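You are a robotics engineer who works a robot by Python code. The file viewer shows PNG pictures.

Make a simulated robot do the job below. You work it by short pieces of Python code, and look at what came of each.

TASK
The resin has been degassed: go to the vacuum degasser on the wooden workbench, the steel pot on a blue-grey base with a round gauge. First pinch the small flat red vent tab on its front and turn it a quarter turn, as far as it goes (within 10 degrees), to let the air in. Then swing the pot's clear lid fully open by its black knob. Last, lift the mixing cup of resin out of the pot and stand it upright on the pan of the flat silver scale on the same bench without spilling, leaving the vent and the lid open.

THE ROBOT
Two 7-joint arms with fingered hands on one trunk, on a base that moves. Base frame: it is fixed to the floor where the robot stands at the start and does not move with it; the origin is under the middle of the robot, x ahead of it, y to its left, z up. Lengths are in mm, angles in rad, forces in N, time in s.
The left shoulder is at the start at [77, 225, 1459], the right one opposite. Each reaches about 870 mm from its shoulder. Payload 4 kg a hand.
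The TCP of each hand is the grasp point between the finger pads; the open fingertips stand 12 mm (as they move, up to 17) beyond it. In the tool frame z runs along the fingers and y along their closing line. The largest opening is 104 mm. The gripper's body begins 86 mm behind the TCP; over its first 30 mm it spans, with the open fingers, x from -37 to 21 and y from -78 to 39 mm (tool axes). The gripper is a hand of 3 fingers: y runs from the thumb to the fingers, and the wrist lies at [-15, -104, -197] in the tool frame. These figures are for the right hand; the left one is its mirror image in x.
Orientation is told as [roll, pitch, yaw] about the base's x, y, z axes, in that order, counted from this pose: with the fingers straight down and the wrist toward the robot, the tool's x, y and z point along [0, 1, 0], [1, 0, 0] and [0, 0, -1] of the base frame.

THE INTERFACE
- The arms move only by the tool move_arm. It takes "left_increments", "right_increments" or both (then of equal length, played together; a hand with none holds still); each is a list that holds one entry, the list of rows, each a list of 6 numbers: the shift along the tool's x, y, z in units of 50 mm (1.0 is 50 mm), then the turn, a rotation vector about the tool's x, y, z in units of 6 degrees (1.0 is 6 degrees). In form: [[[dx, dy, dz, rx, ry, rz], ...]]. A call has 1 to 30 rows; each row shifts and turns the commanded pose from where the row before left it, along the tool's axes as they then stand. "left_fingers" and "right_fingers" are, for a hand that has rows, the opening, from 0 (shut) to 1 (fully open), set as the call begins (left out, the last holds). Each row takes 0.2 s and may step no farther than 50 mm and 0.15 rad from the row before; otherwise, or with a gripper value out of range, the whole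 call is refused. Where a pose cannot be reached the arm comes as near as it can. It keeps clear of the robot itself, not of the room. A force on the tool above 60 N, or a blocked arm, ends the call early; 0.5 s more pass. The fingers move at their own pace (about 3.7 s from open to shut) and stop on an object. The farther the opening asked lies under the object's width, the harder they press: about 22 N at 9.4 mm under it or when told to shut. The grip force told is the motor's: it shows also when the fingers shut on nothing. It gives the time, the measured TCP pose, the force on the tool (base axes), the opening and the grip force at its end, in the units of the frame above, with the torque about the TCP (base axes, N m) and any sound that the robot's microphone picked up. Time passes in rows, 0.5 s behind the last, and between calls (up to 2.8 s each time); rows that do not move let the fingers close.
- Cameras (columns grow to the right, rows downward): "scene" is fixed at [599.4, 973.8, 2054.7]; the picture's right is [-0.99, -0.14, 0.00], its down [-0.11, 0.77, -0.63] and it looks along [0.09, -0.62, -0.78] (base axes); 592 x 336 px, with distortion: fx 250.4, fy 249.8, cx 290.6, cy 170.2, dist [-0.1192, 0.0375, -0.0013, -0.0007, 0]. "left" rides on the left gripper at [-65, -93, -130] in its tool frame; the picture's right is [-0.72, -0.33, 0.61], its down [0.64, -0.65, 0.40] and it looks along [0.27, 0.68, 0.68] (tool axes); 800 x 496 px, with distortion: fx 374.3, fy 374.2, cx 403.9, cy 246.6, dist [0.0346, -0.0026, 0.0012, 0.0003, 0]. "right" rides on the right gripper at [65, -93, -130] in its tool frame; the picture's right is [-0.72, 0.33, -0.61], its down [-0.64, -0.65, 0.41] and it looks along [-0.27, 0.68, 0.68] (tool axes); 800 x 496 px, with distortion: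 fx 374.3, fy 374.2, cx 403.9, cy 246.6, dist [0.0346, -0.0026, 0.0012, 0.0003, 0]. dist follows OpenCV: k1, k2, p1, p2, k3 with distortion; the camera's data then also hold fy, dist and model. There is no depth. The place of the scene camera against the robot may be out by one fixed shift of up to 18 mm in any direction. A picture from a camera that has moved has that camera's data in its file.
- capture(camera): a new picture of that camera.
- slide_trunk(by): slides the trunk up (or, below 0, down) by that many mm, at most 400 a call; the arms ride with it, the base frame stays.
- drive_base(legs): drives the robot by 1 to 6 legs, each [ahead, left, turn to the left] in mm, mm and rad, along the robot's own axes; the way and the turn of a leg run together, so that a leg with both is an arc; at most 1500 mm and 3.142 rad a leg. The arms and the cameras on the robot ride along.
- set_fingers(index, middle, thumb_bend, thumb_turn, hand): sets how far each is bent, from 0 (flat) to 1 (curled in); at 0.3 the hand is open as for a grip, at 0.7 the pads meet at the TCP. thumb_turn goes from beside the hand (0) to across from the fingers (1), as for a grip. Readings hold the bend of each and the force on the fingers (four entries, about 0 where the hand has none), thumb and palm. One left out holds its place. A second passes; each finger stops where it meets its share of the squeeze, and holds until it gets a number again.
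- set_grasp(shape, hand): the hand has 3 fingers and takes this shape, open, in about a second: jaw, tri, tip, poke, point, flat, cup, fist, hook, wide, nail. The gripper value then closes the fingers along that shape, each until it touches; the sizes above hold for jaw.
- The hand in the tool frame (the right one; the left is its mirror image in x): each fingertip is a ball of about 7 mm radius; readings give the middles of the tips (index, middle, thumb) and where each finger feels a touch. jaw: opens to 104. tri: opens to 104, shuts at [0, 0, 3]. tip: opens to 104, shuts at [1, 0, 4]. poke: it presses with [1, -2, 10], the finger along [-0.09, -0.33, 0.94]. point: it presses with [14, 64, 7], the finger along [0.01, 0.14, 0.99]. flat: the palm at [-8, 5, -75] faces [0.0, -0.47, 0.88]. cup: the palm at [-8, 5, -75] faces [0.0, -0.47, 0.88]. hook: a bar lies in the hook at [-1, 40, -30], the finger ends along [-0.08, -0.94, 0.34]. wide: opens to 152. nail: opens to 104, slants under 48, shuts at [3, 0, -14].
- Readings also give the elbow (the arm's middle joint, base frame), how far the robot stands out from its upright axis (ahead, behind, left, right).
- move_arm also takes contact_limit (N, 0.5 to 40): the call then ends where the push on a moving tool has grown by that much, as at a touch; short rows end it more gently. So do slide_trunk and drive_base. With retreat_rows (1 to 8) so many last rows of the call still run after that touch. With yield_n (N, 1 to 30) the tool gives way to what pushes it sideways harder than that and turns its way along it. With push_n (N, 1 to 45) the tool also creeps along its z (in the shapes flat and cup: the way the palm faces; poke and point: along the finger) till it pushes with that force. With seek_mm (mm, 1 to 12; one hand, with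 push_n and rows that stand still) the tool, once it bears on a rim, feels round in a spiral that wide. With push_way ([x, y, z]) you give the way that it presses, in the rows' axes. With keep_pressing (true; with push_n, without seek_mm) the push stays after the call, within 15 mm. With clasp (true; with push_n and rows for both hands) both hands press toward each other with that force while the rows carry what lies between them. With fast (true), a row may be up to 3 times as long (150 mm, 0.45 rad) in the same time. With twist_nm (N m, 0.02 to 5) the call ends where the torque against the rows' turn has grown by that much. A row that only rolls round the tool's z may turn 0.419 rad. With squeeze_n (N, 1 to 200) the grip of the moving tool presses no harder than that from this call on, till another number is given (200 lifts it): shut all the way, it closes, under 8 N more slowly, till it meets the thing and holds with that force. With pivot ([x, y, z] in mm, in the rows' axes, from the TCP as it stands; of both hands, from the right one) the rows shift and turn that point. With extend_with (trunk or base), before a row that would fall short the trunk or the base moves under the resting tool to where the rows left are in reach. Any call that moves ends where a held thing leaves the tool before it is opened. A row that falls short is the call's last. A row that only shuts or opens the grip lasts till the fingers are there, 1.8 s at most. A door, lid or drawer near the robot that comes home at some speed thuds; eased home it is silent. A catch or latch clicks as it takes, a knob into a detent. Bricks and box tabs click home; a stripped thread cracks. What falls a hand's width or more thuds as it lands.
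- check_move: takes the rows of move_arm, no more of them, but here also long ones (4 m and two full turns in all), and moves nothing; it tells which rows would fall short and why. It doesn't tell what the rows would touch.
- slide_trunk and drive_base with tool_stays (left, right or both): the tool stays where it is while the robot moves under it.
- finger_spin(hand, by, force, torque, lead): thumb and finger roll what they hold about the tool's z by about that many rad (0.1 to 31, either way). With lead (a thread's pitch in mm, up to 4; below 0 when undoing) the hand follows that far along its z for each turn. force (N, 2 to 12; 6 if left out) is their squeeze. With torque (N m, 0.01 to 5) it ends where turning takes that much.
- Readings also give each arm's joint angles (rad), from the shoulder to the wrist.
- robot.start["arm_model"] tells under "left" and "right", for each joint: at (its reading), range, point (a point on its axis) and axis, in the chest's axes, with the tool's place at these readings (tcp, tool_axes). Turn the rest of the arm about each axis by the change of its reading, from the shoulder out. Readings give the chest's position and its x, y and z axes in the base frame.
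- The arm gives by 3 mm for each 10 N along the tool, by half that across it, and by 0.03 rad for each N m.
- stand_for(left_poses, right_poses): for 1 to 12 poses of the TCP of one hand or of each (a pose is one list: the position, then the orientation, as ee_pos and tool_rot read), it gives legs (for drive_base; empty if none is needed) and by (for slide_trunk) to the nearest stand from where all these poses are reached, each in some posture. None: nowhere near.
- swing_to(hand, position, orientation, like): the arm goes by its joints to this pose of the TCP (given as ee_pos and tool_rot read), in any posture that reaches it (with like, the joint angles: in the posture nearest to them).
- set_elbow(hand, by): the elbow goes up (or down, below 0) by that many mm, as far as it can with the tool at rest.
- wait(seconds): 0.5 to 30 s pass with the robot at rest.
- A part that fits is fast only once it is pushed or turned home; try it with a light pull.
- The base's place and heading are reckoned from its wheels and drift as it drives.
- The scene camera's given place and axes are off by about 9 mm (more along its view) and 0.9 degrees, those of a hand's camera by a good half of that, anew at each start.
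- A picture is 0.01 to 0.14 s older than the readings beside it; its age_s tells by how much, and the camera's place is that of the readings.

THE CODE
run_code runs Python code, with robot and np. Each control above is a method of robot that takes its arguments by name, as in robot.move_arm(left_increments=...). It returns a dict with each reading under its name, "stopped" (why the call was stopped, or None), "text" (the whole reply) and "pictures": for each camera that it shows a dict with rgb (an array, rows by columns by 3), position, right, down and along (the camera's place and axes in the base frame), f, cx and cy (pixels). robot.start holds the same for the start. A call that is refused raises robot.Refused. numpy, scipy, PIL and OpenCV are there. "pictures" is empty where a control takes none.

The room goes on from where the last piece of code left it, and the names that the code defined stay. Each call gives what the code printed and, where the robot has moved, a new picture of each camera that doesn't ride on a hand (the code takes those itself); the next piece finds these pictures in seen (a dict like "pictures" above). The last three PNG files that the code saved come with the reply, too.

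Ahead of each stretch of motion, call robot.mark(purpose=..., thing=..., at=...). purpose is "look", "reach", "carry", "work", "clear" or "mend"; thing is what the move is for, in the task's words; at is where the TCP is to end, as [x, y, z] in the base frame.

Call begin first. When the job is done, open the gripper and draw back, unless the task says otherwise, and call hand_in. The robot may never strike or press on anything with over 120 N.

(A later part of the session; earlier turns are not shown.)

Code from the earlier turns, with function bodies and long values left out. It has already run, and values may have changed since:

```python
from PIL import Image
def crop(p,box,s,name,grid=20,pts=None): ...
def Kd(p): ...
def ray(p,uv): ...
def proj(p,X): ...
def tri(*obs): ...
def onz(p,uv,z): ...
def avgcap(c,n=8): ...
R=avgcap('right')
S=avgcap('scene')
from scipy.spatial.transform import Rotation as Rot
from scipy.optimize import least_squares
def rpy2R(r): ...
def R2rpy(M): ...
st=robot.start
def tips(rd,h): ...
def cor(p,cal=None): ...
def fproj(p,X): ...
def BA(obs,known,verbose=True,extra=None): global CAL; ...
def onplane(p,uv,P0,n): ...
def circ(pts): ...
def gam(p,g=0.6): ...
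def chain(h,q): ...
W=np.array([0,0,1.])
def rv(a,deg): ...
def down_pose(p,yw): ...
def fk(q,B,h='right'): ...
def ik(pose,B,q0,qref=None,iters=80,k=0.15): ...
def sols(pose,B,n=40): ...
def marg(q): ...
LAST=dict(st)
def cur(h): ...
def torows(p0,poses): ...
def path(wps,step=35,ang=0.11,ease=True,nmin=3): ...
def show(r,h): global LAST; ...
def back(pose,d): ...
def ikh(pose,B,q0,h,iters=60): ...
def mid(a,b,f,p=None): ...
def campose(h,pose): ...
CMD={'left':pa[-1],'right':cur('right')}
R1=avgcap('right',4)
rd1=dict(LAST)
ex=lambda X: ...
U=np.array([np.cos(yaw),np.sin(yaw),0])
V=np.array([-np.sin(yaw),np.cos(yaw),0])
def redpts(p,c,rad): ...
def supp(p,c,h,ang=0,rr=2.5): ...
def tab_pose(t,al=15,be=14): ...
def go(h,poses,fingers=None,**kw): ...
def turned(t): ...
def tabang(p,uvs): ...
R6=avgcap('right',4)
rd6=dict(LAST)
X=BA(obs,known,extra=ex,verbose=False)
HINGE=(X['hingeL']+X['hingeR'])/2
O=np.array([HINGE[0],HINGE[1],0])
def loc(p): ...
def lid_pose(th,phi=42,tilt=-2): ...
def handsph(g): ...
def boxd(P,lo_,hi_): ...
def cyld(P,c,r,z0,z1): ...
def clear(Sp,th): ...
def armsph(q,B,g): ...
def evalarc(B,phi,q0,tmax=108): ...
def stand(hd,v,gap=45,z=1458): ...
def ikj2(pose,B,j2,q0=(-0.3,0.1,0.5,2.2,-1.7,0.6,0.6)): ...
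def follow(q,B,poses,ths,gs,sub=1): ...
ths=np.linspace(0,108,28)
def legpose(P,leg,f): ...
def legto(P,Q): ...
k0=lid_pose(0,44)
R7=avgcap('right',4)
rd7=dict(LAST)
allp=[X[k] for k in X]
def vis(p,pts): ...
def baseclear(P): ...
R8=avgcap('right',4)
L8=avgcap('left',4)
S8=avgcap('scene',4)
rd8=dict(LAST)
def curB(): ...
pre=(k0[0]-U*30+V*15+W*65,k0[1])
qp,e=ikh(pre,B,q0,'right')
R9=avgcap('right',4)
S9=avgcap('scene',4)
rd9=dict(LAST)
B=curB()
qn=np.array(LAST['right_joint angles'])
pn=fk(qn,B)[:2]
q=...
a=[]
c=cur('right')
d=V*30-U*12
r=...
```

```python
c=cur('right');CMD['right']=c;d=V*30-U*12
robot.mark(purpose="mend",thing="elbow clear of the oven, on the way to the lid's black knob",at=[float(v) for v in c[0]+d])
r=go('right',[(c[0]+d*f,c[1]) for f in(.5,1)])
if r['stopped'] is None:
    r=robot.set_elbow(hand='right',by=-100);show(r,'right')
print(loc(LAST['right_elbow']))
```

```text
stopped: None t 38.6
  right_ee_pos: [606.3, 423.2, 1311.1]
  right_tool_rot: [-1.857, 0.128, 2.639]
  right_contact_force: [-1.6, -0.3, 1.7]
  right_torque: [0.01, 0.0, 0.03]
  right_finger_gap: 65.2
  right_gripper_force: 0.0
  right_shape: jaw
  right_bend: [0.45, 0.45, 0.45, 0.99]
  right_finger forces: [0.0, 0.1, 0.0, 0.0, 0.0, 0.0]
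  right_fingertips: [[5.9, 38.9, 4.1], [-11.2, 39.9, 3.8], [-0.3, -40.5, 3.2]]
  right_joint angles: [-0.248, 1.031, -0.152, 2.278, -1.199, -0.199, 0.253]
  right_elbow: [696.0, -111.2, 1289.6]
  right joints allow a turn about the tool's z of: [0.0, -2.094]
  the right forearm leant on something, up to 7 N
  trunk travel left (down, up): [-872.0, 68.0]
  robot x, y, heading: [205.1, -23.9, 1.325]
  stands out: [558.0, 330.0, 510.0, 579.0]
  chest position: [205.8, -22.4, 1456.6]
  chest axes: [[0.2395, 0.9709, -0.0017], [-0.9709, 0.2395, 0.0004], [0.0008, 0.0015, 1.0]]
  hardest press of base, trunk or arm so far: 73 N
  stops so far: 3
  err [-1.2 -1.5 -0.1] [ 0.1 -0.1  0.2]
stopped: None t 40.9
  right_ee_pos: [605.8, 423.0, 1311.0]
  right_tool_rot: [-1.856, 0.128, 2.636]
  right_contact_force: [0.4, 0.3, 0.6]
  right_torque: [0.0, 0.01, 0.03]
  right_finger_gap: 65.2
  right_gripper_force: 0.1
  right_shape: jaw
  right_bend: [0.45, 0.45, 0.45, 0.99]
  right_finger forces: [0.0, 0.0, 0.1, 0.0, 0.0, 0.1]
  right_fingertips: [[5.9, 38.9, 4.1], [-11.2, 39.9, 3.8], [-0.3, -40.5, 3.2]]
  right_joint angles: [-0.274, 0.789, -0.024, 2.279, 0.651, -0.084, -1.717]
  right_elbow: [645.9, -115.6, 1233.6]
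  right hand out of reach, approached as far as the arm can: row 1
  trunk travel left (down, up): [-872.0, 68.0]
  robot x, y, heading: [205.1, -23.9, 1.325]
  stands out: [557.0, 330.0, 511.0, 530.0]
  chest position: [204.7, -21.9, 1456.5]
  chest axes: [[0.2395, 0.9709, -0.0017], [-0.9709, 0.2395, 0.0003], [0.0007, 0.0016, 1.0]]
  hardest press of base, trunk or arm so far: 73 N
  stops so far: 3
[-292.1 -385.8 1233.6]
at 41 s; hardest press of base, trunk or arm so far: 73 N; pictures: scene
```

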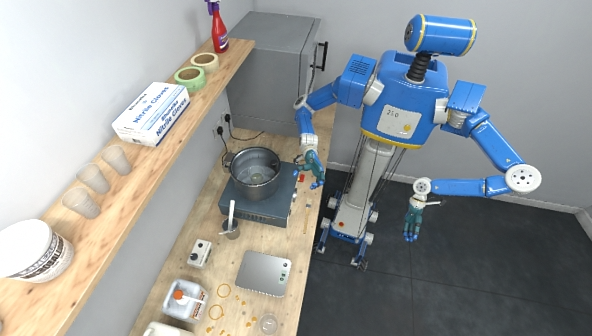

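```python
def simmove(qa,qb,h,n=30):
    B_=(0,0,0,0);a=fk(np.array(qa),B_,h)[:2];b=fk(np.array(qb),B_,h)[:2];q=np.array(qa)
    on=lambda P:(P[0],Rot.from_matrix(P[1]).as_matrix())
    for f in np.arange(1,n+1)/n: q,e=ikh(mid(on(a),on(b),f),B_,q,h)
    print(h,'pred',q.round(2),'act',np.round(qb,2))
simmove([0.188,1.04,-0.831,1.885,0.342,-0.007,-0.794],[0.52,0.705,-1.145,0.998,0.18,0.733,-0.707],'left')
simmove([0.52,0.698,-1.145,0.981,0.18,0.744,-0.707],[1.082,0.55,-1.876,1.429,0.339,-1.0,-1.114],'left')
simmove([1.082,0.55,-1.876,1.429,0.339,-1.0,-1.114],[1.087,0.487,-1.904,1.375,0.361,-1.093,-1.161],'left')
simmove([1.087,0.487,-1.904,1.375,0.361,-1.093,-1.161],[1.201,1.023,-1.913,2.253,0.239,-1.246,-0.96],'left')
simmove([-0.405,0.833,0.044,2.323,-1.318,0.023,0.286],[-0.248,1.031,-0.152,2.278,-1.199,-0.199,0.253],'right')
CMD['right']=cur('right')
pp=path([CMD['right'],pre,k0],step=45,ang=.14,ease=False)
full=pp+[lid_pose(a,44) for a in np.linspace(5,112,30-len(pp))]
print(len(pp),robot.check_move(right_increments=[torows(CMD['right'],full)])['text'])
B=curB();q=np.array(LAST['right_joint angles'])
for ps_ in full:
    E,m,C,qs=follow(q,B,[ps_],0,17,sub=4);q=qs[-1];print(q.round(2),round(E,3),loc(fk(q,B)[2][3]),C['oven'])
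```

```text
left pred [ 0.53  0.71 -1.17  1.    0.21  0.73 -0.72] act [ 0.52  0.7  -1.14  1.    0.18  0.73 -0.71]
left pred [ 1.1   0.54 -1.9   1.43  0.35 -0.99 -1.09] act [ 1.08  0.55 -1.88  1.43  0.34 -1.   -1.11]
left pred [ 1.09  0.49 -1.91  1.37  0.36 -1.09 -1.16] act [ 1.09  0.49 -1.9   1.38  0.36 -1.09 -1.16]
left pred [ 1.19  1.03 -1.9   2.25  0.24 -1.25 -0.97] act [ 1.2   1.02 -1.91  2.25  0.24 -1.25 -0.96]
right pred [-0.25  1.03 -0.15  2.28 -1.2  -0.2   0.25] act [-0.25  1.03 -0.15  2.28 -1.2  -0.2   0.25]
6 right hand would fall short: row 30 (row 30: the arm is stretched; short by 7.0 mm and 0.017 rad; no clear posture reaches the last pose from here; it does with the base 0.0 mm ahead and -100.0 to the left; it does with the tool turned by [0.227, -0.279, -0.384] rad about the base axes; with extend_with the robot looks for a place from which the rows are in reach)
right fingertips at the last pose, as now bent (base frame): [[1083.0, 264.0, 1387.0], [1099.0, 262.0, 1382.0], [1063.0, 209.0, 1333.0]]
[-0.41  0.74  0.08  2.34  0.66 -0.1  -1.69] 0.001 [-309.  -429.3 1236.1] 8
[-0.55  0.7   0.18  2.38  0.69 -0.09 -1.66] 0.001 [-327.6 -468.4 1245.7] 13
[-0.66  0.66  0.25  2.4   0.71 -0.08 -1.64] 0.001 [-347.4 -498.1 1254.4] 32
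[-0.72  0.6   0.28  2.38  0.72 -0.07 -1.62] 0.0 [-368.8 -515.3 1255.3] 52
[-0.76  0.64  0.24  2.29  0.73  0.05 -1.62] 0.001 [-362.5 -524.6 1269.6] 38
[-0.76  0.72  0.16  2.15  0.72  0.22 -1.59] 0.001 [-344.7 -522.  1281.4] 21
[-0.79  0.73  0.22  2.2   0.79  0.16 -1.53] 0.001 [-341.6 -525.9 1289. ] 17
[-0.8   0.75  0.29  2.24  0.86  0.1  -1.47] 0.0 [-337.5 -528.5 1296.3] 12
[-0.82  0.77  0.35  2.28  0.93  0.05 -1.4 ] 0.0 [-332.  -530.1 1304.4] 6
[-0.83  0.8   0.42  2.29  1.    0.01 -1.33] 0.0 [-324.6 -530.9 1314.3] 0
[-0.85  0.84  0.49  2.3   1.08 -0.02 -1.25] 0.0 [-315.  -531.1 1327.3] -7
[-0.88  0.9   0.56  2.29  1.16 -0.03 -1.17] 0.001 [-303.1 -531.  1345.9] -12
[-0.93  0.98  0.63  2.27  1.25  0.   -1.09] 0.001 [-288.5 -530.3 1374.6] -27
[-1.05  1.11  0.7   2.24  1.32  0.1  -0.96] 0.0 [-271.4 -526.7 1422.1] -44
[-1.13  1.18  0.78  2.19  1.17  0.15 -0.64] 0.02 [-262.9 -520.8 1450.1] -47
[-1.13  1.2   0.84  2.14  0.81  0.15 -0.16] 0.058 [-258.9 -516.2 1455.2] -44
[-1.13  1.22  0.89  2.08  0.46  0.17  0.31] 0.071 [-255.4 -512.  1459.5] -40
[-1.13  1.24  0.92  2.01  0.19  0.21  0.69] 0.049 [-252.6 -508.4 1463. ] -37
[-1.13  1.26  0.93  1.93  0.03  0.27  0.94] 0.018 [-249.  -503.5 1467. ] -33
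[-1.13  1.29  0.94  1.84 -0.01  0.33  1.08] 0.004 [-243.9 -496.2 1472.4] -28
[-1.13  1.33  0.95  1.75  0.01  0.4   1.17] 0.001 [-237.9 -486.5 1479. ] -21
[-1.13  1.38  0.93  1.65  0.05  0.47  1.24] 0.0 [-231.4 -475.  1486.1] -14
[-1.12  1.43  0.91  1.54  0.09  0.55  1.3 ] 0.001 [-224.6 -461.6 1492. ] -7
[-1.09  1.48  0.86  1.42  0.13  0.63  1.35] 0.001 [-217.7 -446.1 1496.8] 2
[-1.05  1.54  0.77  1.3   0.19  0.71  1.41] 0.0 [-210.6 -427.8 1500.6] 14
[-0.97  1.61  0.64  1.16  0.27  0.81  1.45] 0.0 [-203.6 -406.1 1503.8] 30
[-0.8   1.69  0.38  1.    0.37  0.92  1.5 ] 0.0 [-196.8 -379.9 1505.3] 51
[-0.41  1.7  -0.01  0.84  0.36  1.02  1.61] 0.0 [-189.8 -354.4 1491. ] 66
[-0.01  1.61 -0.26  0.62  0.16  1.14  1.77] 0.0 [-183.8 -323.9 1461. ] 88
[ 0.48  1.47 -0.52  0.2  -0.06  1.37  1.89] 0.012 [-184.4 -254.8 1438.9] 147
at 41 s; hardest press of base, trunk or arm so far: 73 N; pictures: scene
```

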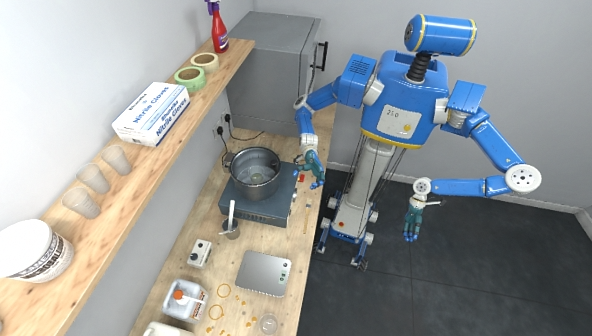

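```python
qn=np.array(LAST['right_joint angles']);pn=fk(qn,B)[:2];q=qn
for j2 in np.r_[np.arange(0.78,0.6,-0.03),np.arange(0.6,-0.3,-0.1)]:
    q,e=ikj2(pn,B,j2,q);print(q.round(2),round(e,3),loc(fk(q,B)[2][3]))
robot.mark(purpose="mend",thing="elbow clear of the oven, on the way to the lid's black knob",at=[float(v) for v in cur('right')[0]])
r=robot.set_elbow(hand='right',by=-95);show(r,'right');print(loc(LAST['right_elbow']))
```

```text
[-0.27  0.78 -0.02  2.28  0.71 -0.09 -1.78] 0.001 [-292.5 -387.9 1231.8]
[-0.27  0.75 -0.01  2.28  0.9  -0.11 -1.99] 0.001 [-299.3 -388.  1225.7]
[-0.27  0.72  0.01  2.28  1.03 -0.14 -2.13] 0.001 [-306.3 -387.9 1219.6]
[-0.27  0.69  0.02  2.28  1.11 -0.16 -2.23] 0.0 [-313.3 -387.6 1213.8]
[-0.27  0.66  0.04  2.28  1.17 -0.19 -2.3 ] 0.0 [-320.5 -387.1 1208.1]
[-0.27  0.63  0.05  2.28  1.21 -0.22 -2.36] 0.0 [-327.9 -386.4 1202.6]
[-0.27  0.6   0.06  2.28  1.24 -0.25 -2.4 ] 0.001 [-335.3 -385.4 1197.3]
[-0.27  0.6   0.06  2.28  1.24 -0.25 -2.4 ] 0.001 [-335.3 -385.4 1197.3]
[-0.26  0.5   0.11  2.28  1.3  -0.34 -2.51] 0.0 [-360.9 -380.7 1181. ]
[-0.25  0.4   0.15  2.28  1.31 -0.44 -2.57] 0.0 [-387.4 -373.5 1166.9]
[-0.23  0.3   0.2   2.28  1.31 -0.54 -2.63] 0.0 [-414.6 -364.1 1155.2]
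[-0.21  0.2   0.25  2.28  1.31 -0.64 -2.68] 0.0 [-442.2 -352.4 1146.2]
[-0.19  0.1   0.3   2.28  1.29 -0.74 -2.72] 0.0 [-470.1 -338.4 1139.9]
[-0.15  0.    0.35  2.29  1.28 -0.84 -2.76] 0.0 [-497.8 -322.2 1136.6]
[-0.11 -0.1   0.42  2.29  1.25 -0.94 -2.8 ] 0.0 [-525.2 -303.7 1136.5]
[-0.06 -0.2   0.49  2.29  1.23 -1.05 -2.85] 0.0 [-552.1 -283.  1139.8]
stopped: None t 42.8
  right_ee_pos: [603.5, 424.3, 1311.9]
  right_tool_rot: [-1.857, 0.129, 2.638]
  right_contact_force: [0.2, -0.2, 0.4]
  right_torque: [0.01, -0.01, 0.0]
  right_finger_gap: 65.1
  right_gripper_force: 0.1
  right_shape: jaw
  right_bend: [0.45, 0.45, 0.45, 0.99]
  right_finger forces: [0.0, 0.0, 0.0, 0.1, 0.0, 0.0]
  right_fingertips: [[5.9, 38.9, 4.1], [-11.2, 39.9, 3.8], [-0.3, -40.5, 3.2]]
  right_joint angles: [-0.185, 0.096, 0.298, 2.283, 1.299, -0.742, -2.728]
  right_elbow: [470.8, -52.4, 1138.6]
  trunk travel left (down, up): [-872.0, 68.0]
  robot x, y, heading: [205.0, -23.9, 1.325]
  stands out: [558.0, 331.0, 513.0, 398.0]
  chest position: [203.1, -20.1, 1456.4]
  chest axes: [[0.2395, 0.9709, -0.0021], [-0.9709, 0.2395, -0.0012], [-0.0006, 0.0023, 1.0]]
  hardest press of base, trunk or arm so far: 73 N
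  stops so far: 3
[-471.7 -337.1 1138.6]
at 43 s; hardest press of base, trunk or arm so far: 73 N; pictures: scene
```

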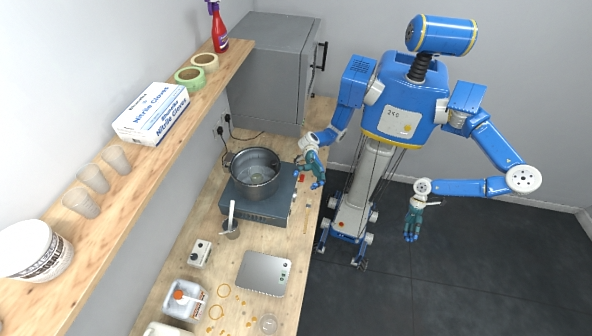

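```python
B=curB();CMD['right']=cur('right');qn=np.array(LAST['right_joint angles'])
for phi in(36,40,44,48):
  for zz in(0,-40):
    k0=lid_pose(0,phi);pre=(k0[0]-U*30+V*15+W*55,k0[1]);arc=[lid_pose(a,phi) for a in ths]
    pp=path([CMD['right'],pre],step=15)+path([pre,k0],step=15)
    B_=(B[0],B[1],B[2],B[3]+zz)
    E,m,C,qs=follow(qn,B_,pp,0,32);print(phi,zz,'appr',round(E,3),round(m,2),qs[-1].round(2),{k:v for k,v in C.items() if v<120})
    E,m,C,qs=follow(qs[-1],B_,arc,ths,17);print('    arc',round(E,3),round(m,2),qs[-1].round(2),{k:v for k,v in C.items() if v<120})
phi=44;k0=lid_pose(0,phi);pre=(k0[0]-U*30+V*15+W*55,k0[1]);arc=[lid_pose(a,phi) for a in ths]
E,m,C,qs=follow(qn,B,path([CMD['right'],pre],step=15)+path([pre,k0],step=15),0,32);E,m,C,qs=follow(qs[-1],B,arc,ths,17)
for t,q in list(zip(ths,qs))[::2]: print(t,q.round(2),loc(fk(q,B)[2][3]),round(clear(armsph(q,B,17),t)['oven']))
```

```text
36 0 appr 0.001 0.07 [-0.47  0.06  0.66  2.09  1.78 -0.86 -2.93] {'pot': 20, 'base': 85, 'lid': 5, 'knob': 9}
    arc 0.0 0.07 [ 0.09  1.21  0.76  0.68  2.19 -1.22 -1.1 ] {'wall': 32, 'shelf': 39, 'oven': -5, 'bracket': 15, 'pot': 19, 'base': 85, 'lid': 4, 'knob': 0}
36 -40 appr 0.001 0.11 [-0.46  0.07  0.71  2.2   1.7  -0.87 -2.76] {'pot': 20, 'base': 85, 'lid': 5, 'knob': 9}
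    arc 0.0 0.23 [ 0.13  1.24  0.84  0.71  2.07 -1.24 -1.  ] {'wall': 32, 'shelf': 39, 'oven': 10, 'bracket': 15, 'pot': 19, 'base': 85, 'lid': 4, 'knob': 0}
40 0 appr 0.001 0.09 [-0.48  0.02  0.64  2.13  1.72 -0.79 -2.91] {'pot': 20, 'base': 85, 'lid': 6, 'knob': 9}
    arc 0.001 0.09 [ 0.16  1.23  0.79  0.63  2.04 -1.29 -1.06] {'wall': 27, 'shelf': 32, 'oven': 6, 'bracket': 14, 'pot': 19, 'base': 85, 'lid': 4, 'knob': 0}
40 -40 appr 0.001 0.09 [-0.47  0.04  0.68  2.23  1.62 -0.79 -2.73] {'pot': 20, 'base': 85, 'lid': 6, 'knob': 9}
    arc 0.001 0.18 [ 0.21  1.26  0.87  0.66  1.92 -1.32 -0.97] {'wall': 27, 'shelf': 33, 'oven': 24, 'bracket': 14, 'pot': 19, 'base': 85, 'lid': 4, 'knob': 0}
44 0 appr 0.001 0.11 [-0.49 -0.02  0.61  2.16  1.66 -0.71 -2.89] {'pot': 21, 'base': 85, 'lid': 6, 'knob': 9}
    arc 0.0 0.11 [ 0.26  1.25  0.84  0.57  1.86 -1.37 -1.04] {'wall': 22, 'shelf': 18, 'oven': 27, 'bracket': 14, 'pot': 19, 'base': 85, 'lid': 4, 'knob': 0}
44 -40 appr 0.001 0.06 [-0.48  0.01  0.64  2.27  1.54 -0.72 -2.69] {'pot': 21, 'base': 85, 'lid': 6, 'knob': 9}
    arc 0.001 0.13 [ 0.32  1.28  0.9   0.59  1.75 -1.41 -0.96] {'wall': 22, 'shelf': 19, 'oven': 47, 'bracket': 16, 'pot': 19, 'base': 85, 'lid': 4, 'knob': 0}
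48 0 appr 0.001 0.13 [-0.5  -0.05  0.57  2.19  1.59 -0.63 -2.86] {'pot': 20, 'base': 85, 'lid': 5, 'knob': 9}
    arc 0.0 0.14 [ 0.37  1.27  0.89  0.49  1.66 -1.45 -1.04] {'wall': 18, 'shelf': 4, 'oven': 55, 'bracket': 16, 'pot': 18, 'base': 85, 'lid': 4, 'knob': 0}
48 -40 appr 0.001 0.03 [-0.49 -0.02  0.6   2.3   1.44 -0.64 -2.65] {'pot': 20, 'base': 85, 'lid': 5, 'knob': 9}
    arc 0.0 0.08 [ 0.44  1.32  0.92  0.49  1.57 -1.49 -0.98] {'wall': 17, 'shelf': 4, 'oven': 75, 'bracket': 17, 'pot': 18, 'base': 85, 'lid': 4, 'knob': 0}
0.0 [-0.49 -0.02  0.61  2.16  1.66 -0.71 -2.89] [-525.5 -430.1 1163. ] 159
8.0 [-0.5   0.07  0.62  2.25  1.55 -0.68 -2.54] [-500.  -440.6 1167.2] 141
16.0 [-0.49  0.16  0.67  2.3   1.46 -0.69 -2.19] [-470.2 -443.  1170.6] 120
24.0 [-0.45  0.25  0.75  2.32  1.4  -0.74 -1.88] [-437.8 -438.1 1174.4] 100
32.0 [-0.4   0.35  0.83  2.3   1.4  -0.81 -1.63] [-403.2 -429.6 1181.2] 83
40.0 [-0.36  0.45  0.9   2.24  1.43 -0.87 -1.42] [-368.8 -420.  1192.3] 64
48.0 [-0.31  0.55  0.96  2.16  1.48 -0.92 -1.26] [-337.1 -410.  1206.9] 42
56.0 [-0.27  0.65  1.    2.04  1.54 -0.98 -1.15] [-309.2 -399.5 1223.7] 29
64.0 [-0.23  0.74  1.02  1.9   1.6  -1.02 -1.06] [-285.  -388.3 1241.6] 27
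72.0 [-0.19  0.82  1.03  1.74  1.66 -1.07 -1.  ] [-264.  -376.  1260.2] 34
80.0 [-0.14  0.91  1.03  1.56  1.72 -1.12 -0.96] [-245.6 -362.2 1279.9] 48
88.0 [-0.08  0.99  1.01  1.36  1.77 -1.17 -0.94] [-229.1 -346.1 1301.2] 64
96.0 [ 0.01  1.07  0.97  1.11  1.82 -1.24 -0.94] [-213.8 -326.7 1326.1] 83
104.0 [ 0.14  1.18  0.91  0.8   1.85 -1.31 -0.98] [-199.2 -300.7 1359.9] 109
at 43 s; hardest press of base, trunk or arm so far: 73 N; pictures: none, as the robot has not moved
```

```python
robot.mark(purpose="reach",thing="black knob of the clear lid",at=[float(v) for v in k0[0]])
r=go('right',path([CMD['right'],pre],step=30,ang=.09),fingers=0.62)
R10=avgcap('right',4);S10=avgcap('scene',4);rd10=dict(LAST)
def ring(c,r_,n=24,a=None,b=None):
    a=U if a is None else a;b=V if b is None else b
    return [c+r_*(np.cos(t)*a+np.sin(t)*b) for t in np.linspace(0,2*np.pi,n,endpoint=False)]
def Wp(u,v,z): return O+U*u+V*v+W*z
model=ring(Wp(-223.3,0,1196.5),17)+ring(Wp(-223.3,0,1169),9,12)+ring(Wp(-135,0,1169),125,72)+[X['hingeL'],X['hingeR']]
crop(cor(R10),(0,0,800,496),2,'a.png',50,pts=vis(R10,model+allp))
crop(cor(R10),(150,220,350,400),6,'b.png',20,pts=vis(R10,model))
crop(cor(S10),(220,110,340,220),8,'c.png',20,pts=list(tips(rd10,'right')))
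```

```text
stopped: None t 45.0
  right_ee_pos: [717.4, 274.9, 1243.9]
  right_tool_rot: [-1.604, -0.004, 2.29]
  right_contact_force: [0.2, -0.4, -0.1]
  right_torque: [0.03, -0.05, -0.01]
  right_finger_gap: 65.1
  right_gripper_force: 0.1
  right_shape: jaw
  right_bend: [0.45, 0.45, 0.45, 0.99]
  right_finger forces: [0.0, 0.0, 0.0, 0.1, 0.0, 0.1]
  right_fingertips: [[5.9, 38.9, 4.1], [-11.2, 39.9, 3.8], [-0.3, -40.5, 3.2]]
  right_joint angles: [-0.625, 0.227, 0.426, 2.349, 1.449, -0.401, -2.503]
  right_elbow: [464.1, -197.2, 1193.2]
  right joints allow a turn about the tool's z of: [0.698, -0.698]
  trunk travel left (down, up): [-872.0, 68.0]
  robot x, y, heading: [205.1, -23.9, 1.325]
  stands out: [505.0, 331.0, 511.0, 473.0]
  chest position: [205.5, -22.6, 1455.9]
  chest axes: [[0.2395, 0.9709, -0.0011], [-0.9709, 0.2395, 0.0002], [0.0004, 0.0011, 1.0]]
  hardest press of base, trunk or arm so far: 73 N
  stops so far: 3
  err [ 2.3 -3.8 -0.1] [ 0.1  0.2 -0.1]
at 45 s; hardest press of base, trunk or arm so far: 73 N; pictures: scene, a.png, b.png, c.png
```

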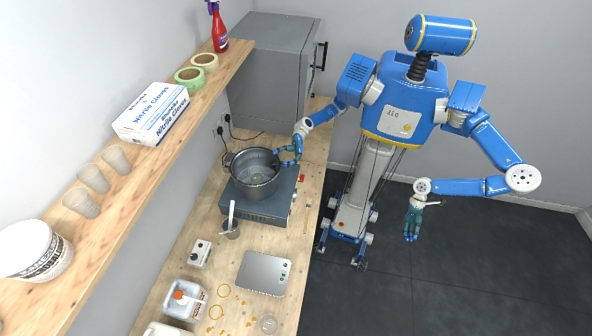

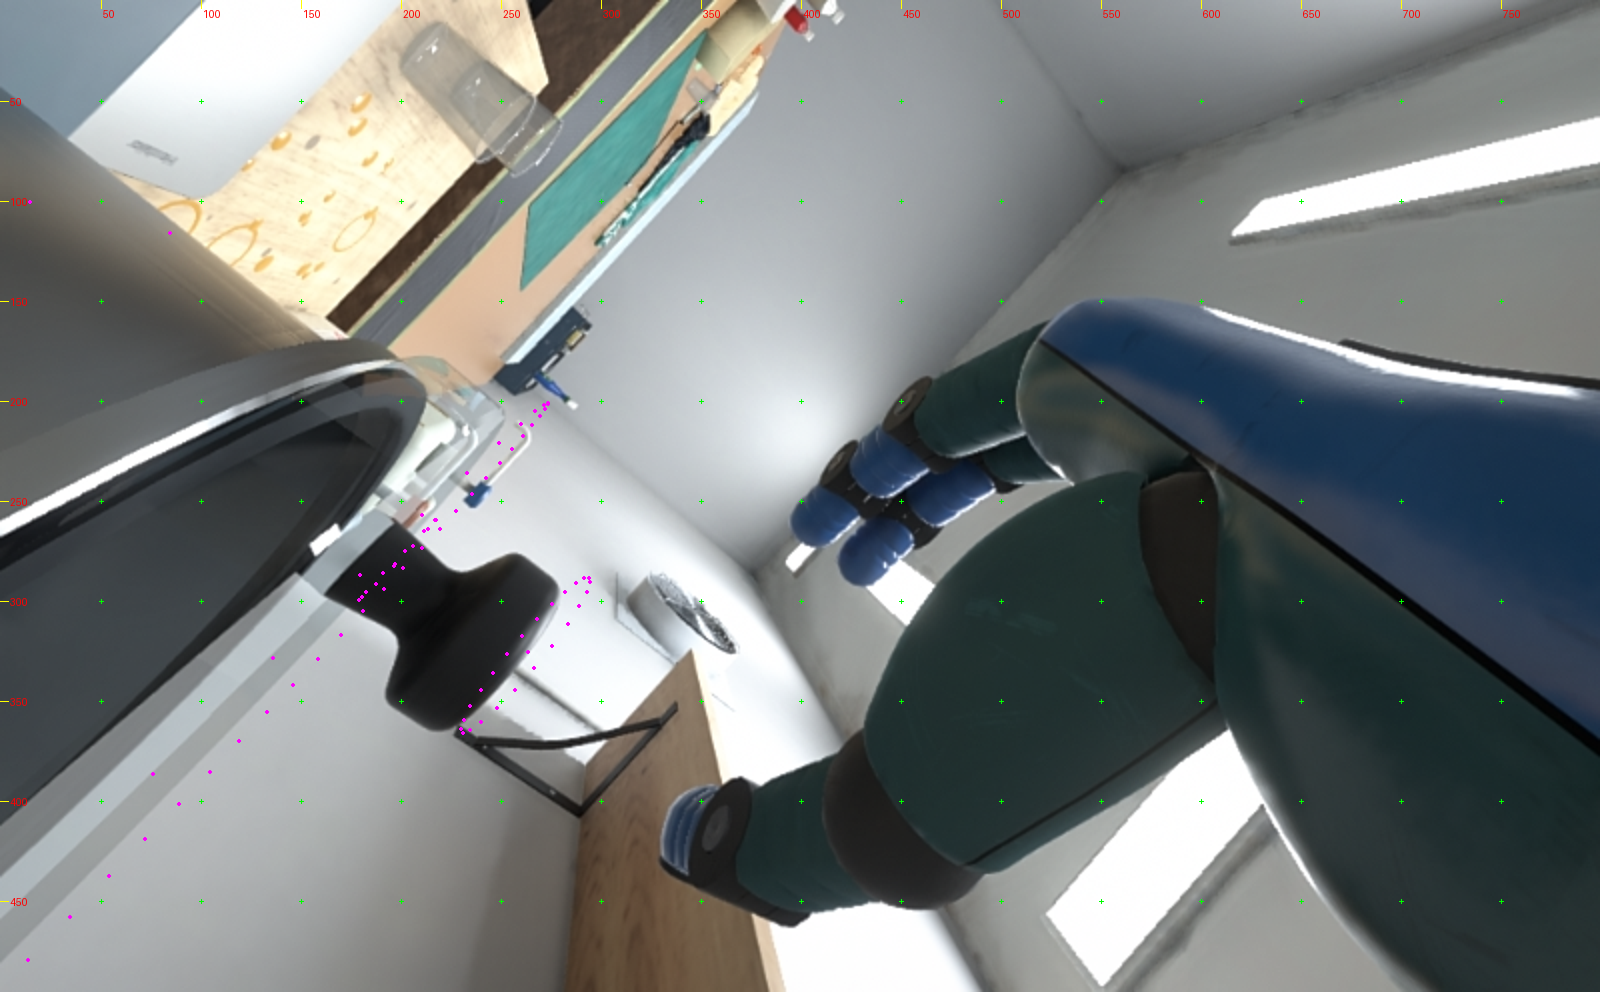

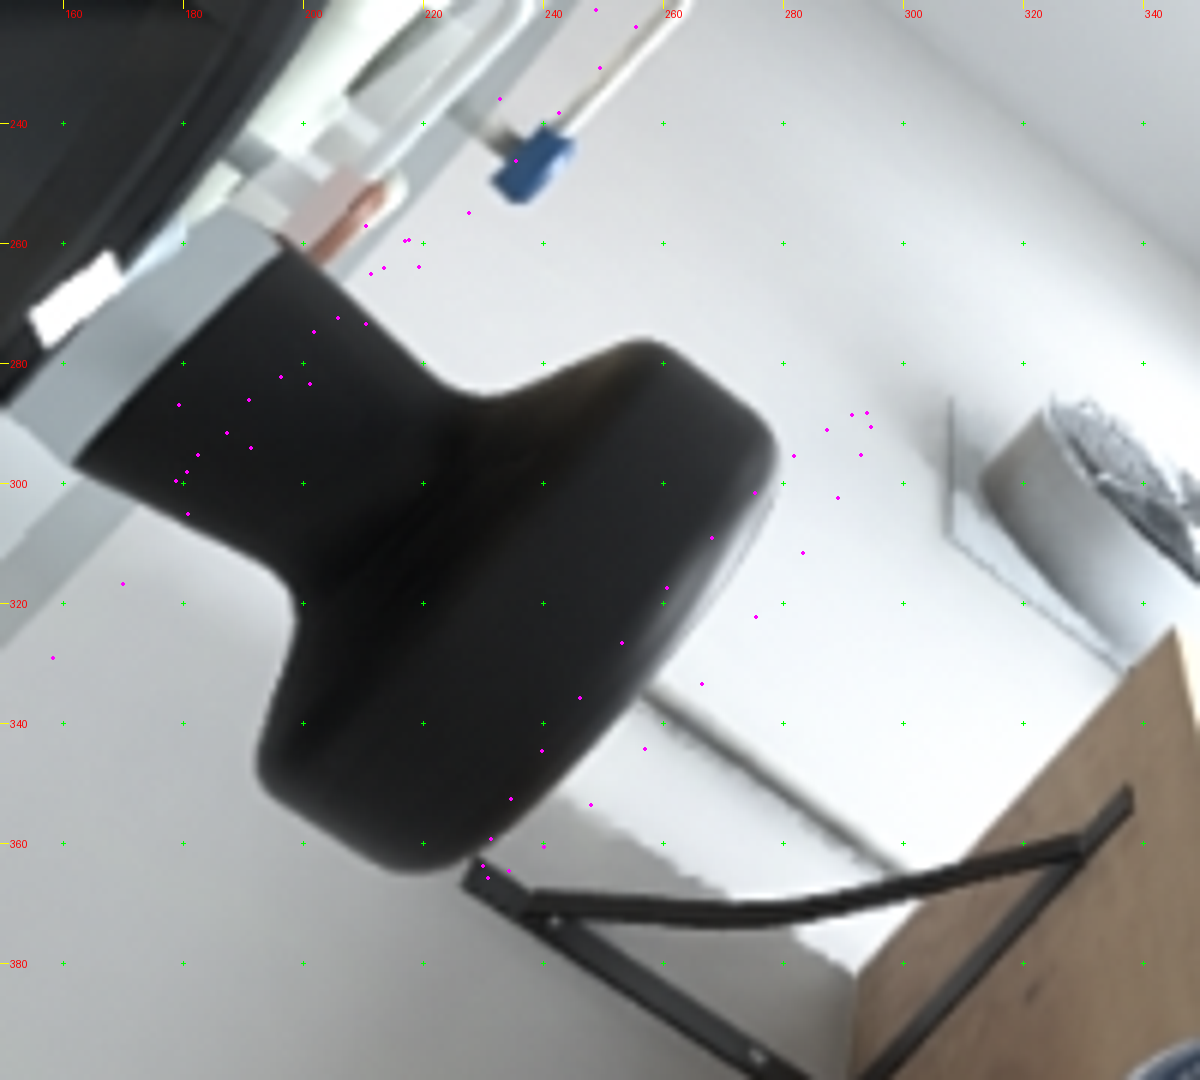

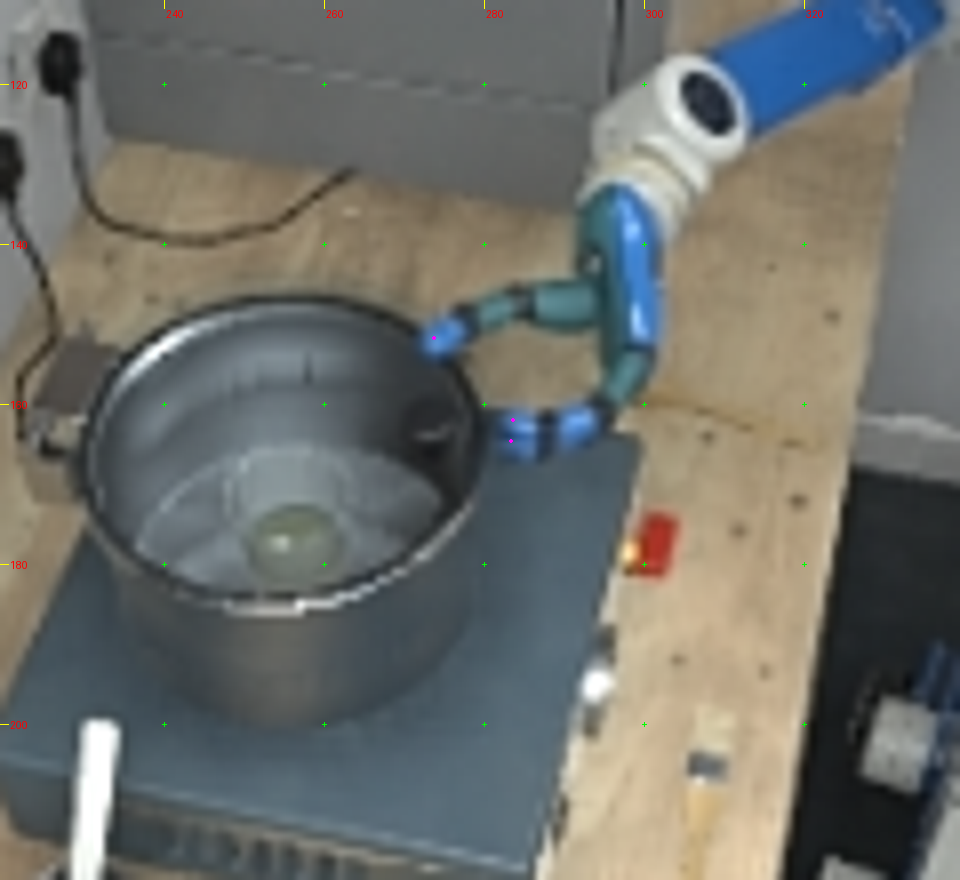

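```python
E,m,C,qs=follow(qn,B,path([fk(qn,B)[:1]+(Rot.from_matrix(fk(qn,B)[1]).as_matrix(),),pre],step=15),0,32);print('pred at pre',qs[-1].round(2))
def drift(p,d):
    q=dict(p);Q=rv(W,d[2]);c=np.array([205,-24,0.]);q['position']=c+Q@(p['position']-c)+[d[0],d[1],0]
    for k in('right','down','along'):q[k]=Q@p[k]
    return q
def dpt(P,d): c=np.array([205,-24,0.]);return c+rv(W,d[2])@(P-c)+[d[0],d[1],0]
spots={}
for nm,u7,us in[('sA',(244.8,124),(248,323.8)),('sB',(241.5,130.7),(253.8,318.6)),('sC',(268,149),(243.2,302.6)),('sK',(259.7,137.3),(243.3,312.5))]:
    spots[nm]=onz(cor(S8),us,900.5);print(nm,spots[nm],onz(cor(R7),u7,900.5))
ob=[(R8,(327,331.3),X['knot6']),(R8,(353.7,345.7),X['scalebtn']),(R8,(427.7,330.5),X['knotring']),(R8,(218.5,469.7),X['low1']),(L8,(255.7,432),X['knot6']),(L8,(215.7,465.7),X['scalebtn']),
(R10,(178.3,62.3),spots['sA']),(R10,(179.7,50.7),spots['sB']),(R10,(140,69.5),spots['sC']),(R10,(155.3,70.3),spots['sK'])]
t10=tips(rd10,'right');t8=tips(rd8,'right');tl8=tips(rd8,'left')
sk=[((274,151.8),t10[2]),((283.6,162.3),t10[1]),((408.3,121.3),t8[0]),((414.8,122.5),t8[1]),((409.7,238.7),tl8[2])]
def f(d): return np.concatenate([fproj(drift(cor(p),d),P_)-uv for p,uv,P_ in ob]+[2*(fproj(cor(S),dpt(P_,d))-uv) for uv,P_ in sk])
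so=least_squares(f,np.zeros(3));DR=so.x;print(DR,so.fun.round(1))
def inv(P,d): c=np.array([205,-24,0.]);return c+rv(W,-d[2])@(P-c-[d[0],d[1],0])
Kn=inv(Wp(-223.3,-.5,1190),DR);print('knob in odom',Kn,Wp(-223.3,-.5,1190))
p=cor(R10);n=Kn-p['position'];n[2]=0;print('dist',np.linalg.norm(n),p['position']);n/=np.linalg.norm(n);t=np.cross(W,n)
for a,b in[((197,260),(161.5,297)),((223,283),(194,314)),((254,276.5),(192.3,345)),((260,276.7),(194,351.5)),((275,288),(212,363.5)),((279,295),(222,365)),((278.5,303),(228,362))]:
    A=onplane(p,a,Kn,n);Bq=onplane(p,b,Kn,n);print('z',A[2],Bq[2],'dia',((A-Bq)@t).round(1),'ctr',(((A+Bq)/2-Kn)@t).round(1))
print('top',onplane(p,(256,333),Kn,n))
print('tips px',fproj(p,t10).round(1))
crop(p,(320,210,480,450),5,'a.png',10,pts=list(t10))
```

```text
pred at pre [-0.49 -0.02  0.55  2.36  1.39 -0.67 -2.58]
sA [750.4 877.  900.5] [754.4 876.7 900.5]
sB [731.4 854.3 900.5] [737.6 854.  900.5]
sC [788.3 800.5 900.5] [792.9 798.5 900.5]
sK [778.9 838.3 900.5] [782.2 835.9 900.5]
[-0.39426338  2.94166262  0.10640484] [ -1.1   1.5  -0.9   1.3  -0.2   0.5  -0.9   1.2   1.6  -0.3   2.2  -0.8  -0.1   1.4   0.8   1.    0.7   1.5   1.2   1.3  -0.4   1.2   0.4   1.   11.2   3.7 -14.3  -1.3
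   6.   -0.6]
knob in odom [ 746.82394553  258.84234644 1190.        ] [ 745.90347741  262.78974999 1190.        ]
dist 147.13112396276318 [ 681.78686628  126.86603811 1172.55177505]
z 1164.4 1164.7 dia 15.4 ctr -0.5
z 1175.8 1175.7 dia 13.1 ctr -0.5
z 1182.2 1182.0 dia 29.1 ctr -0.5
z 1183.8 1183.8 dia 31.7 ctr -0.5
z 1190.6 1190.9 dia 31.8 ctr -0.6
z 1193.4 1193.8 dia 29.4 ctr -0.5
z 1195.2 1194.7 dia 25.3 ctr -0.8
top [ 747.7  258.4 1195.8]
tips px [[411.8 263.9]
 [435.9 282.7]
 [359.4 422.1]]
at 45 s; hardest press of base, trunk or arm so far: 73 N; pictures: a.png
```

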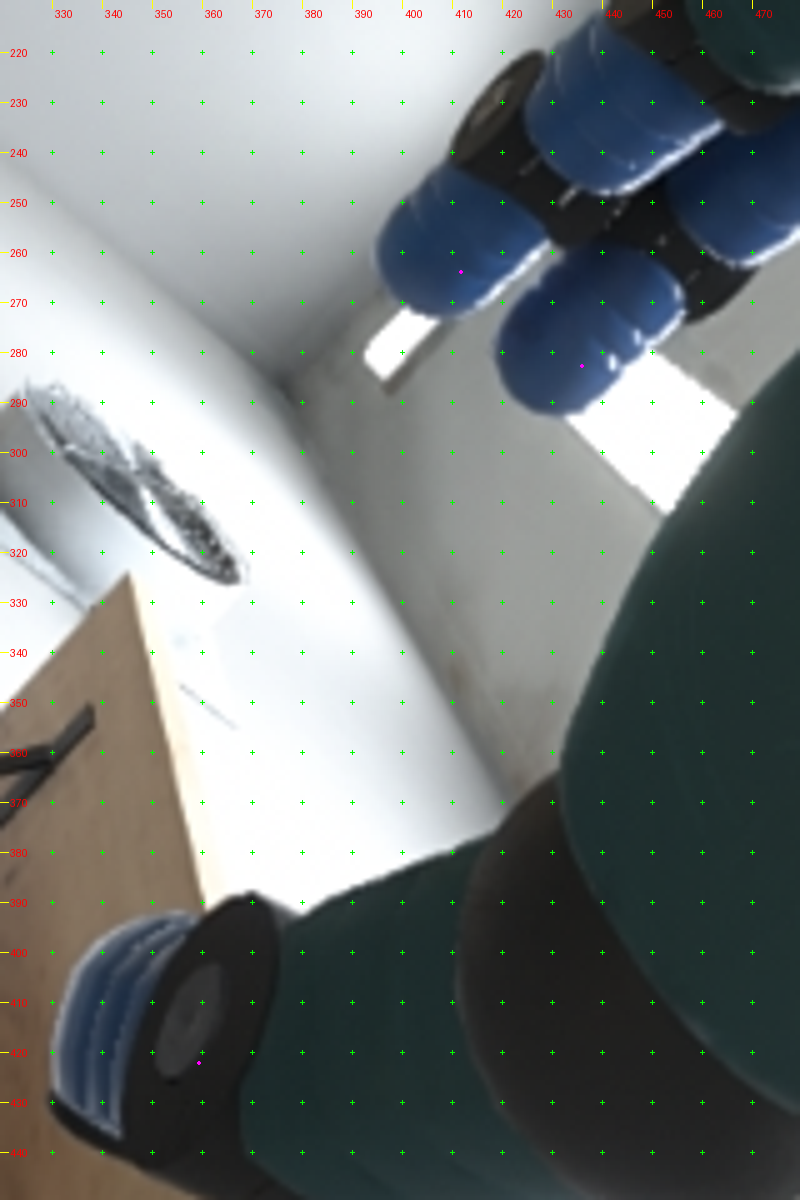

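```python
def camM(p): M=np.array([p['right'],p['down'],p['along']]).T;u,_,v=np.linalg.svd(M);return u@v
for nm,p,rd in[('R',R,st),('R1',R1,rd1),('R6',R6,rd6),('R7',R7,rd7),('R8',R8,rd8),('R9',R9,rd9),('R10',R10,rd10)]:
    M=rpy2R(rd['right_tool_rot']);print(nm,(M.T@(p['position']-rd['right_ee_pos'])).round(1),np.degrees(Rot.from_matrix(M.T@camM(p)).as_rotvec()).round(2),p['age_s'])
R10b=avgcap('right',2);print(R10b['position'],R10['position'])
a=[]
for p in(R,R8,R9,R10):
    crop(p,(385,205,465,300),5,'t.png',10);a.append(np.array(Image.open('t.png')))
Image.fromarray(np.hstack(a)).save('t.png')
sk=[((274,151.8),t10[2]),((283.6,162.3),t10[1]),((408.3,121.3),t8[1]),((414.8,122.5),t8[0])]
so=least_squares(f,np.zeros(3));print(so.x,so.fun.round(1));DR=so.x
print(inv(Wp(-223.3,-.5,1190),DR),inv(HINGE,DR),HINGE)
```

```text
R [  63.6  -93.6 -128.7] [-38.6   47.94 134.29] 0.049
R1 [  63.8  -93.5 -128.8] [-38.64  47.84 134.27] 0.044
R6 [  63.8  -92.  -127.8] [-38.75  48.07 134.32] 0.024
R7 [  66.4  -94.1 -127.7] [-38.89  48.   134.49] 0.048
R8 [  62.9  -93.9 -128.5] [-38.74  48.15 134.32] 0.052
R9 [  65.   -93.3 -130.5] [-39.16  47.87 134.24] 0.039
R10 [  66.4  -92.6 -128.7] [-38.78  47.91 134.56] 0.041
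[ 683.1  122.2 1172.9] [ 683.1  122.2 1172.9]
[-1.95097095  3.35450243  0.03095306] [-0.9  1.6 -0.7  1.3 -0.   0.4 -0.6  1.2  1.4 -0.   2.1 -0.6 -0.1  1.6  0.7  1.2  0.6  1.8  1.1  1.5  0.1  1.2  0.9  1.  -0.6  1.3 -1.1  1.5]
[ 748.00749017  259.1419384  1190.        ] [ 970.59305119  241.28674241 1163.93264187] [ 968.49865191  245.05480464 1163.93264187]
at 45 s; hardest press of base, trunk or arm so far: 73 N; pictures: t.png
```

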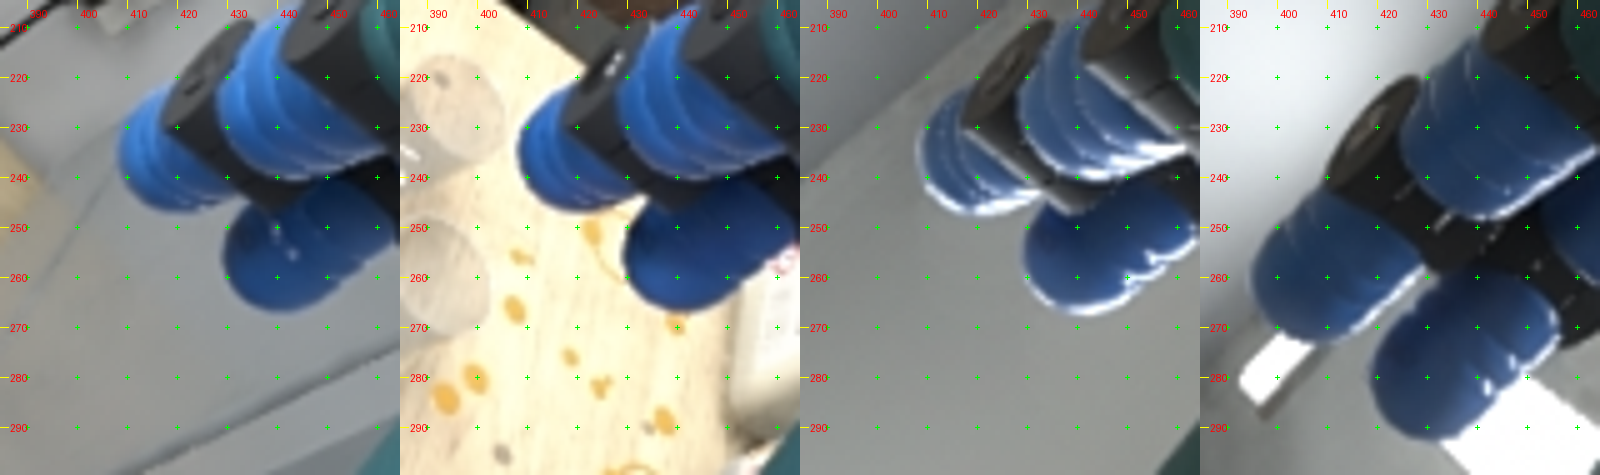

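```python
O0=O.copy();HINGE0=HINGE.copy()
HINGE=inv(HINGE0,DR);O=np.array([HINGE[0],HINGE[1],0]);KNOB=np.array([747.6,259,1190.3])
def lid_pose(th,phi=43,tilt=-1.5):
    z=np.cos(np.radians(phi))*V+np.sin(np.radians(phi))*U;x=-W;y=np.cross(z,x)
    M=np.array([x,y,z]).T;M=M@rv([0,1,0],tilt)
    p=KNOB-M@np.array([-2.2,0,1.8])
    Q=rv(V,th);return HINGE+Q@(p-HINGE),Q@M
k0=lid_pose(0);B=curB();qn=np.array(LAST['right_joint angles']);CMD['right']=cur('right')
pp=path([CMD['right'],(k0[0]-U*7+V*3+W*24,k0[1]),k0],step=12)
E,m,C,qs=follow(qn,B,pp,0,30);print(E,m,C,qs[-1].round(2))
robot.mark(purpose="reach",thing="black knob of the clear lid",at=[float(v) for v in k0[0]])
r=go('right',pp+[k0],fingers=0.54)
R11=avgcap('right',3);rd11=dict(LAST);t11=tips(rd11,'right')
prof=[(1164.5,7.7),(1175.7,6.6),(1182,14.6),(1183.8,15.9),(1190.8,15.9),(1193.6,14.7),(1195,12.6)]
def knobpts(p,K=KNOB):
    n=K-p['position'];n[2]=0;n/=np.linalg.norm(n);t=np.cross(W,n);return [np.array([K[0],K[1],z])+s*t*r_ for z,r_ in prof for s in(-1,1)]
crop(cor(R11),(280,200,520,440),5,'a.png',20,pts=knobpts(cor(R11))+list(t11))
```

```text
0.0007283097804965136 0.06496264031490684 {'wall': 374, 'shelf': 328, 'oven': 113, 'bracket': 382, 'pot': 19, 'base': 85, 'beaker': 177, 'sticks': 212, 'bench': 199, 'lid': 4, 'knob': 11} [-0.59  0.16  0.48  2.15  1.82 -0.53 -2.94]
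stopped: None t 47.0
  right_ee_pos: [747.4, 259.2, 1187.0]
  right_tool_rot: [-1.598, 0.004, 2.305]
  right_contact_force: [0.4, 0.1, 0.0]
  right_torque: [0.02, 0.02, 0.01]
  right_finger_gap: 55.6
  right_gripper_force: 0.2
  right_shape: jaw
  right_bend: [0.49, 0.48, 0.49, 1.0]
  right_finger forces: [0.1, 0.1, 0.0, 0.0, 0.0, 0.0]
  right_fingertips: [[6.1, 35.4, 4.1], [-11.1, 34.8, 4.8], [-0.1, -36.3, 3.1]]
  right_joint angles: [-0.59, 0.148, 0.503, 2.149, 1.812, -0.55, -2.936]
  right_elbow: [446.1, -183.2, 1180.9]
  right joints allow a turn about the tool's z of: [0.873, -3.142]
  trunk travel left (down, up): [-872.0, 68.0]
  robot x, y, heading: [205.1, -23.9, 1.325]
  stands out: [506.0, 331.0, 511.0, 501.0]
  chest position: [205.3, -22.3, 1455.9]
  chest axes: [[0.2395, 0.9709, -0.0013], [-0.9709, 0.2395, 0.0], [0.0003, 0.0013, 1.0]]
  hardest press of base, trunk or arm so far: 73 N
  stops so far: 3
  err [ 1.1  1.4 -1.1] [-0.1 -0.2 -0.2]
at 47 s; hardest press of base, trunk or arm so far: 73 N; pictures: scene, a.png
```

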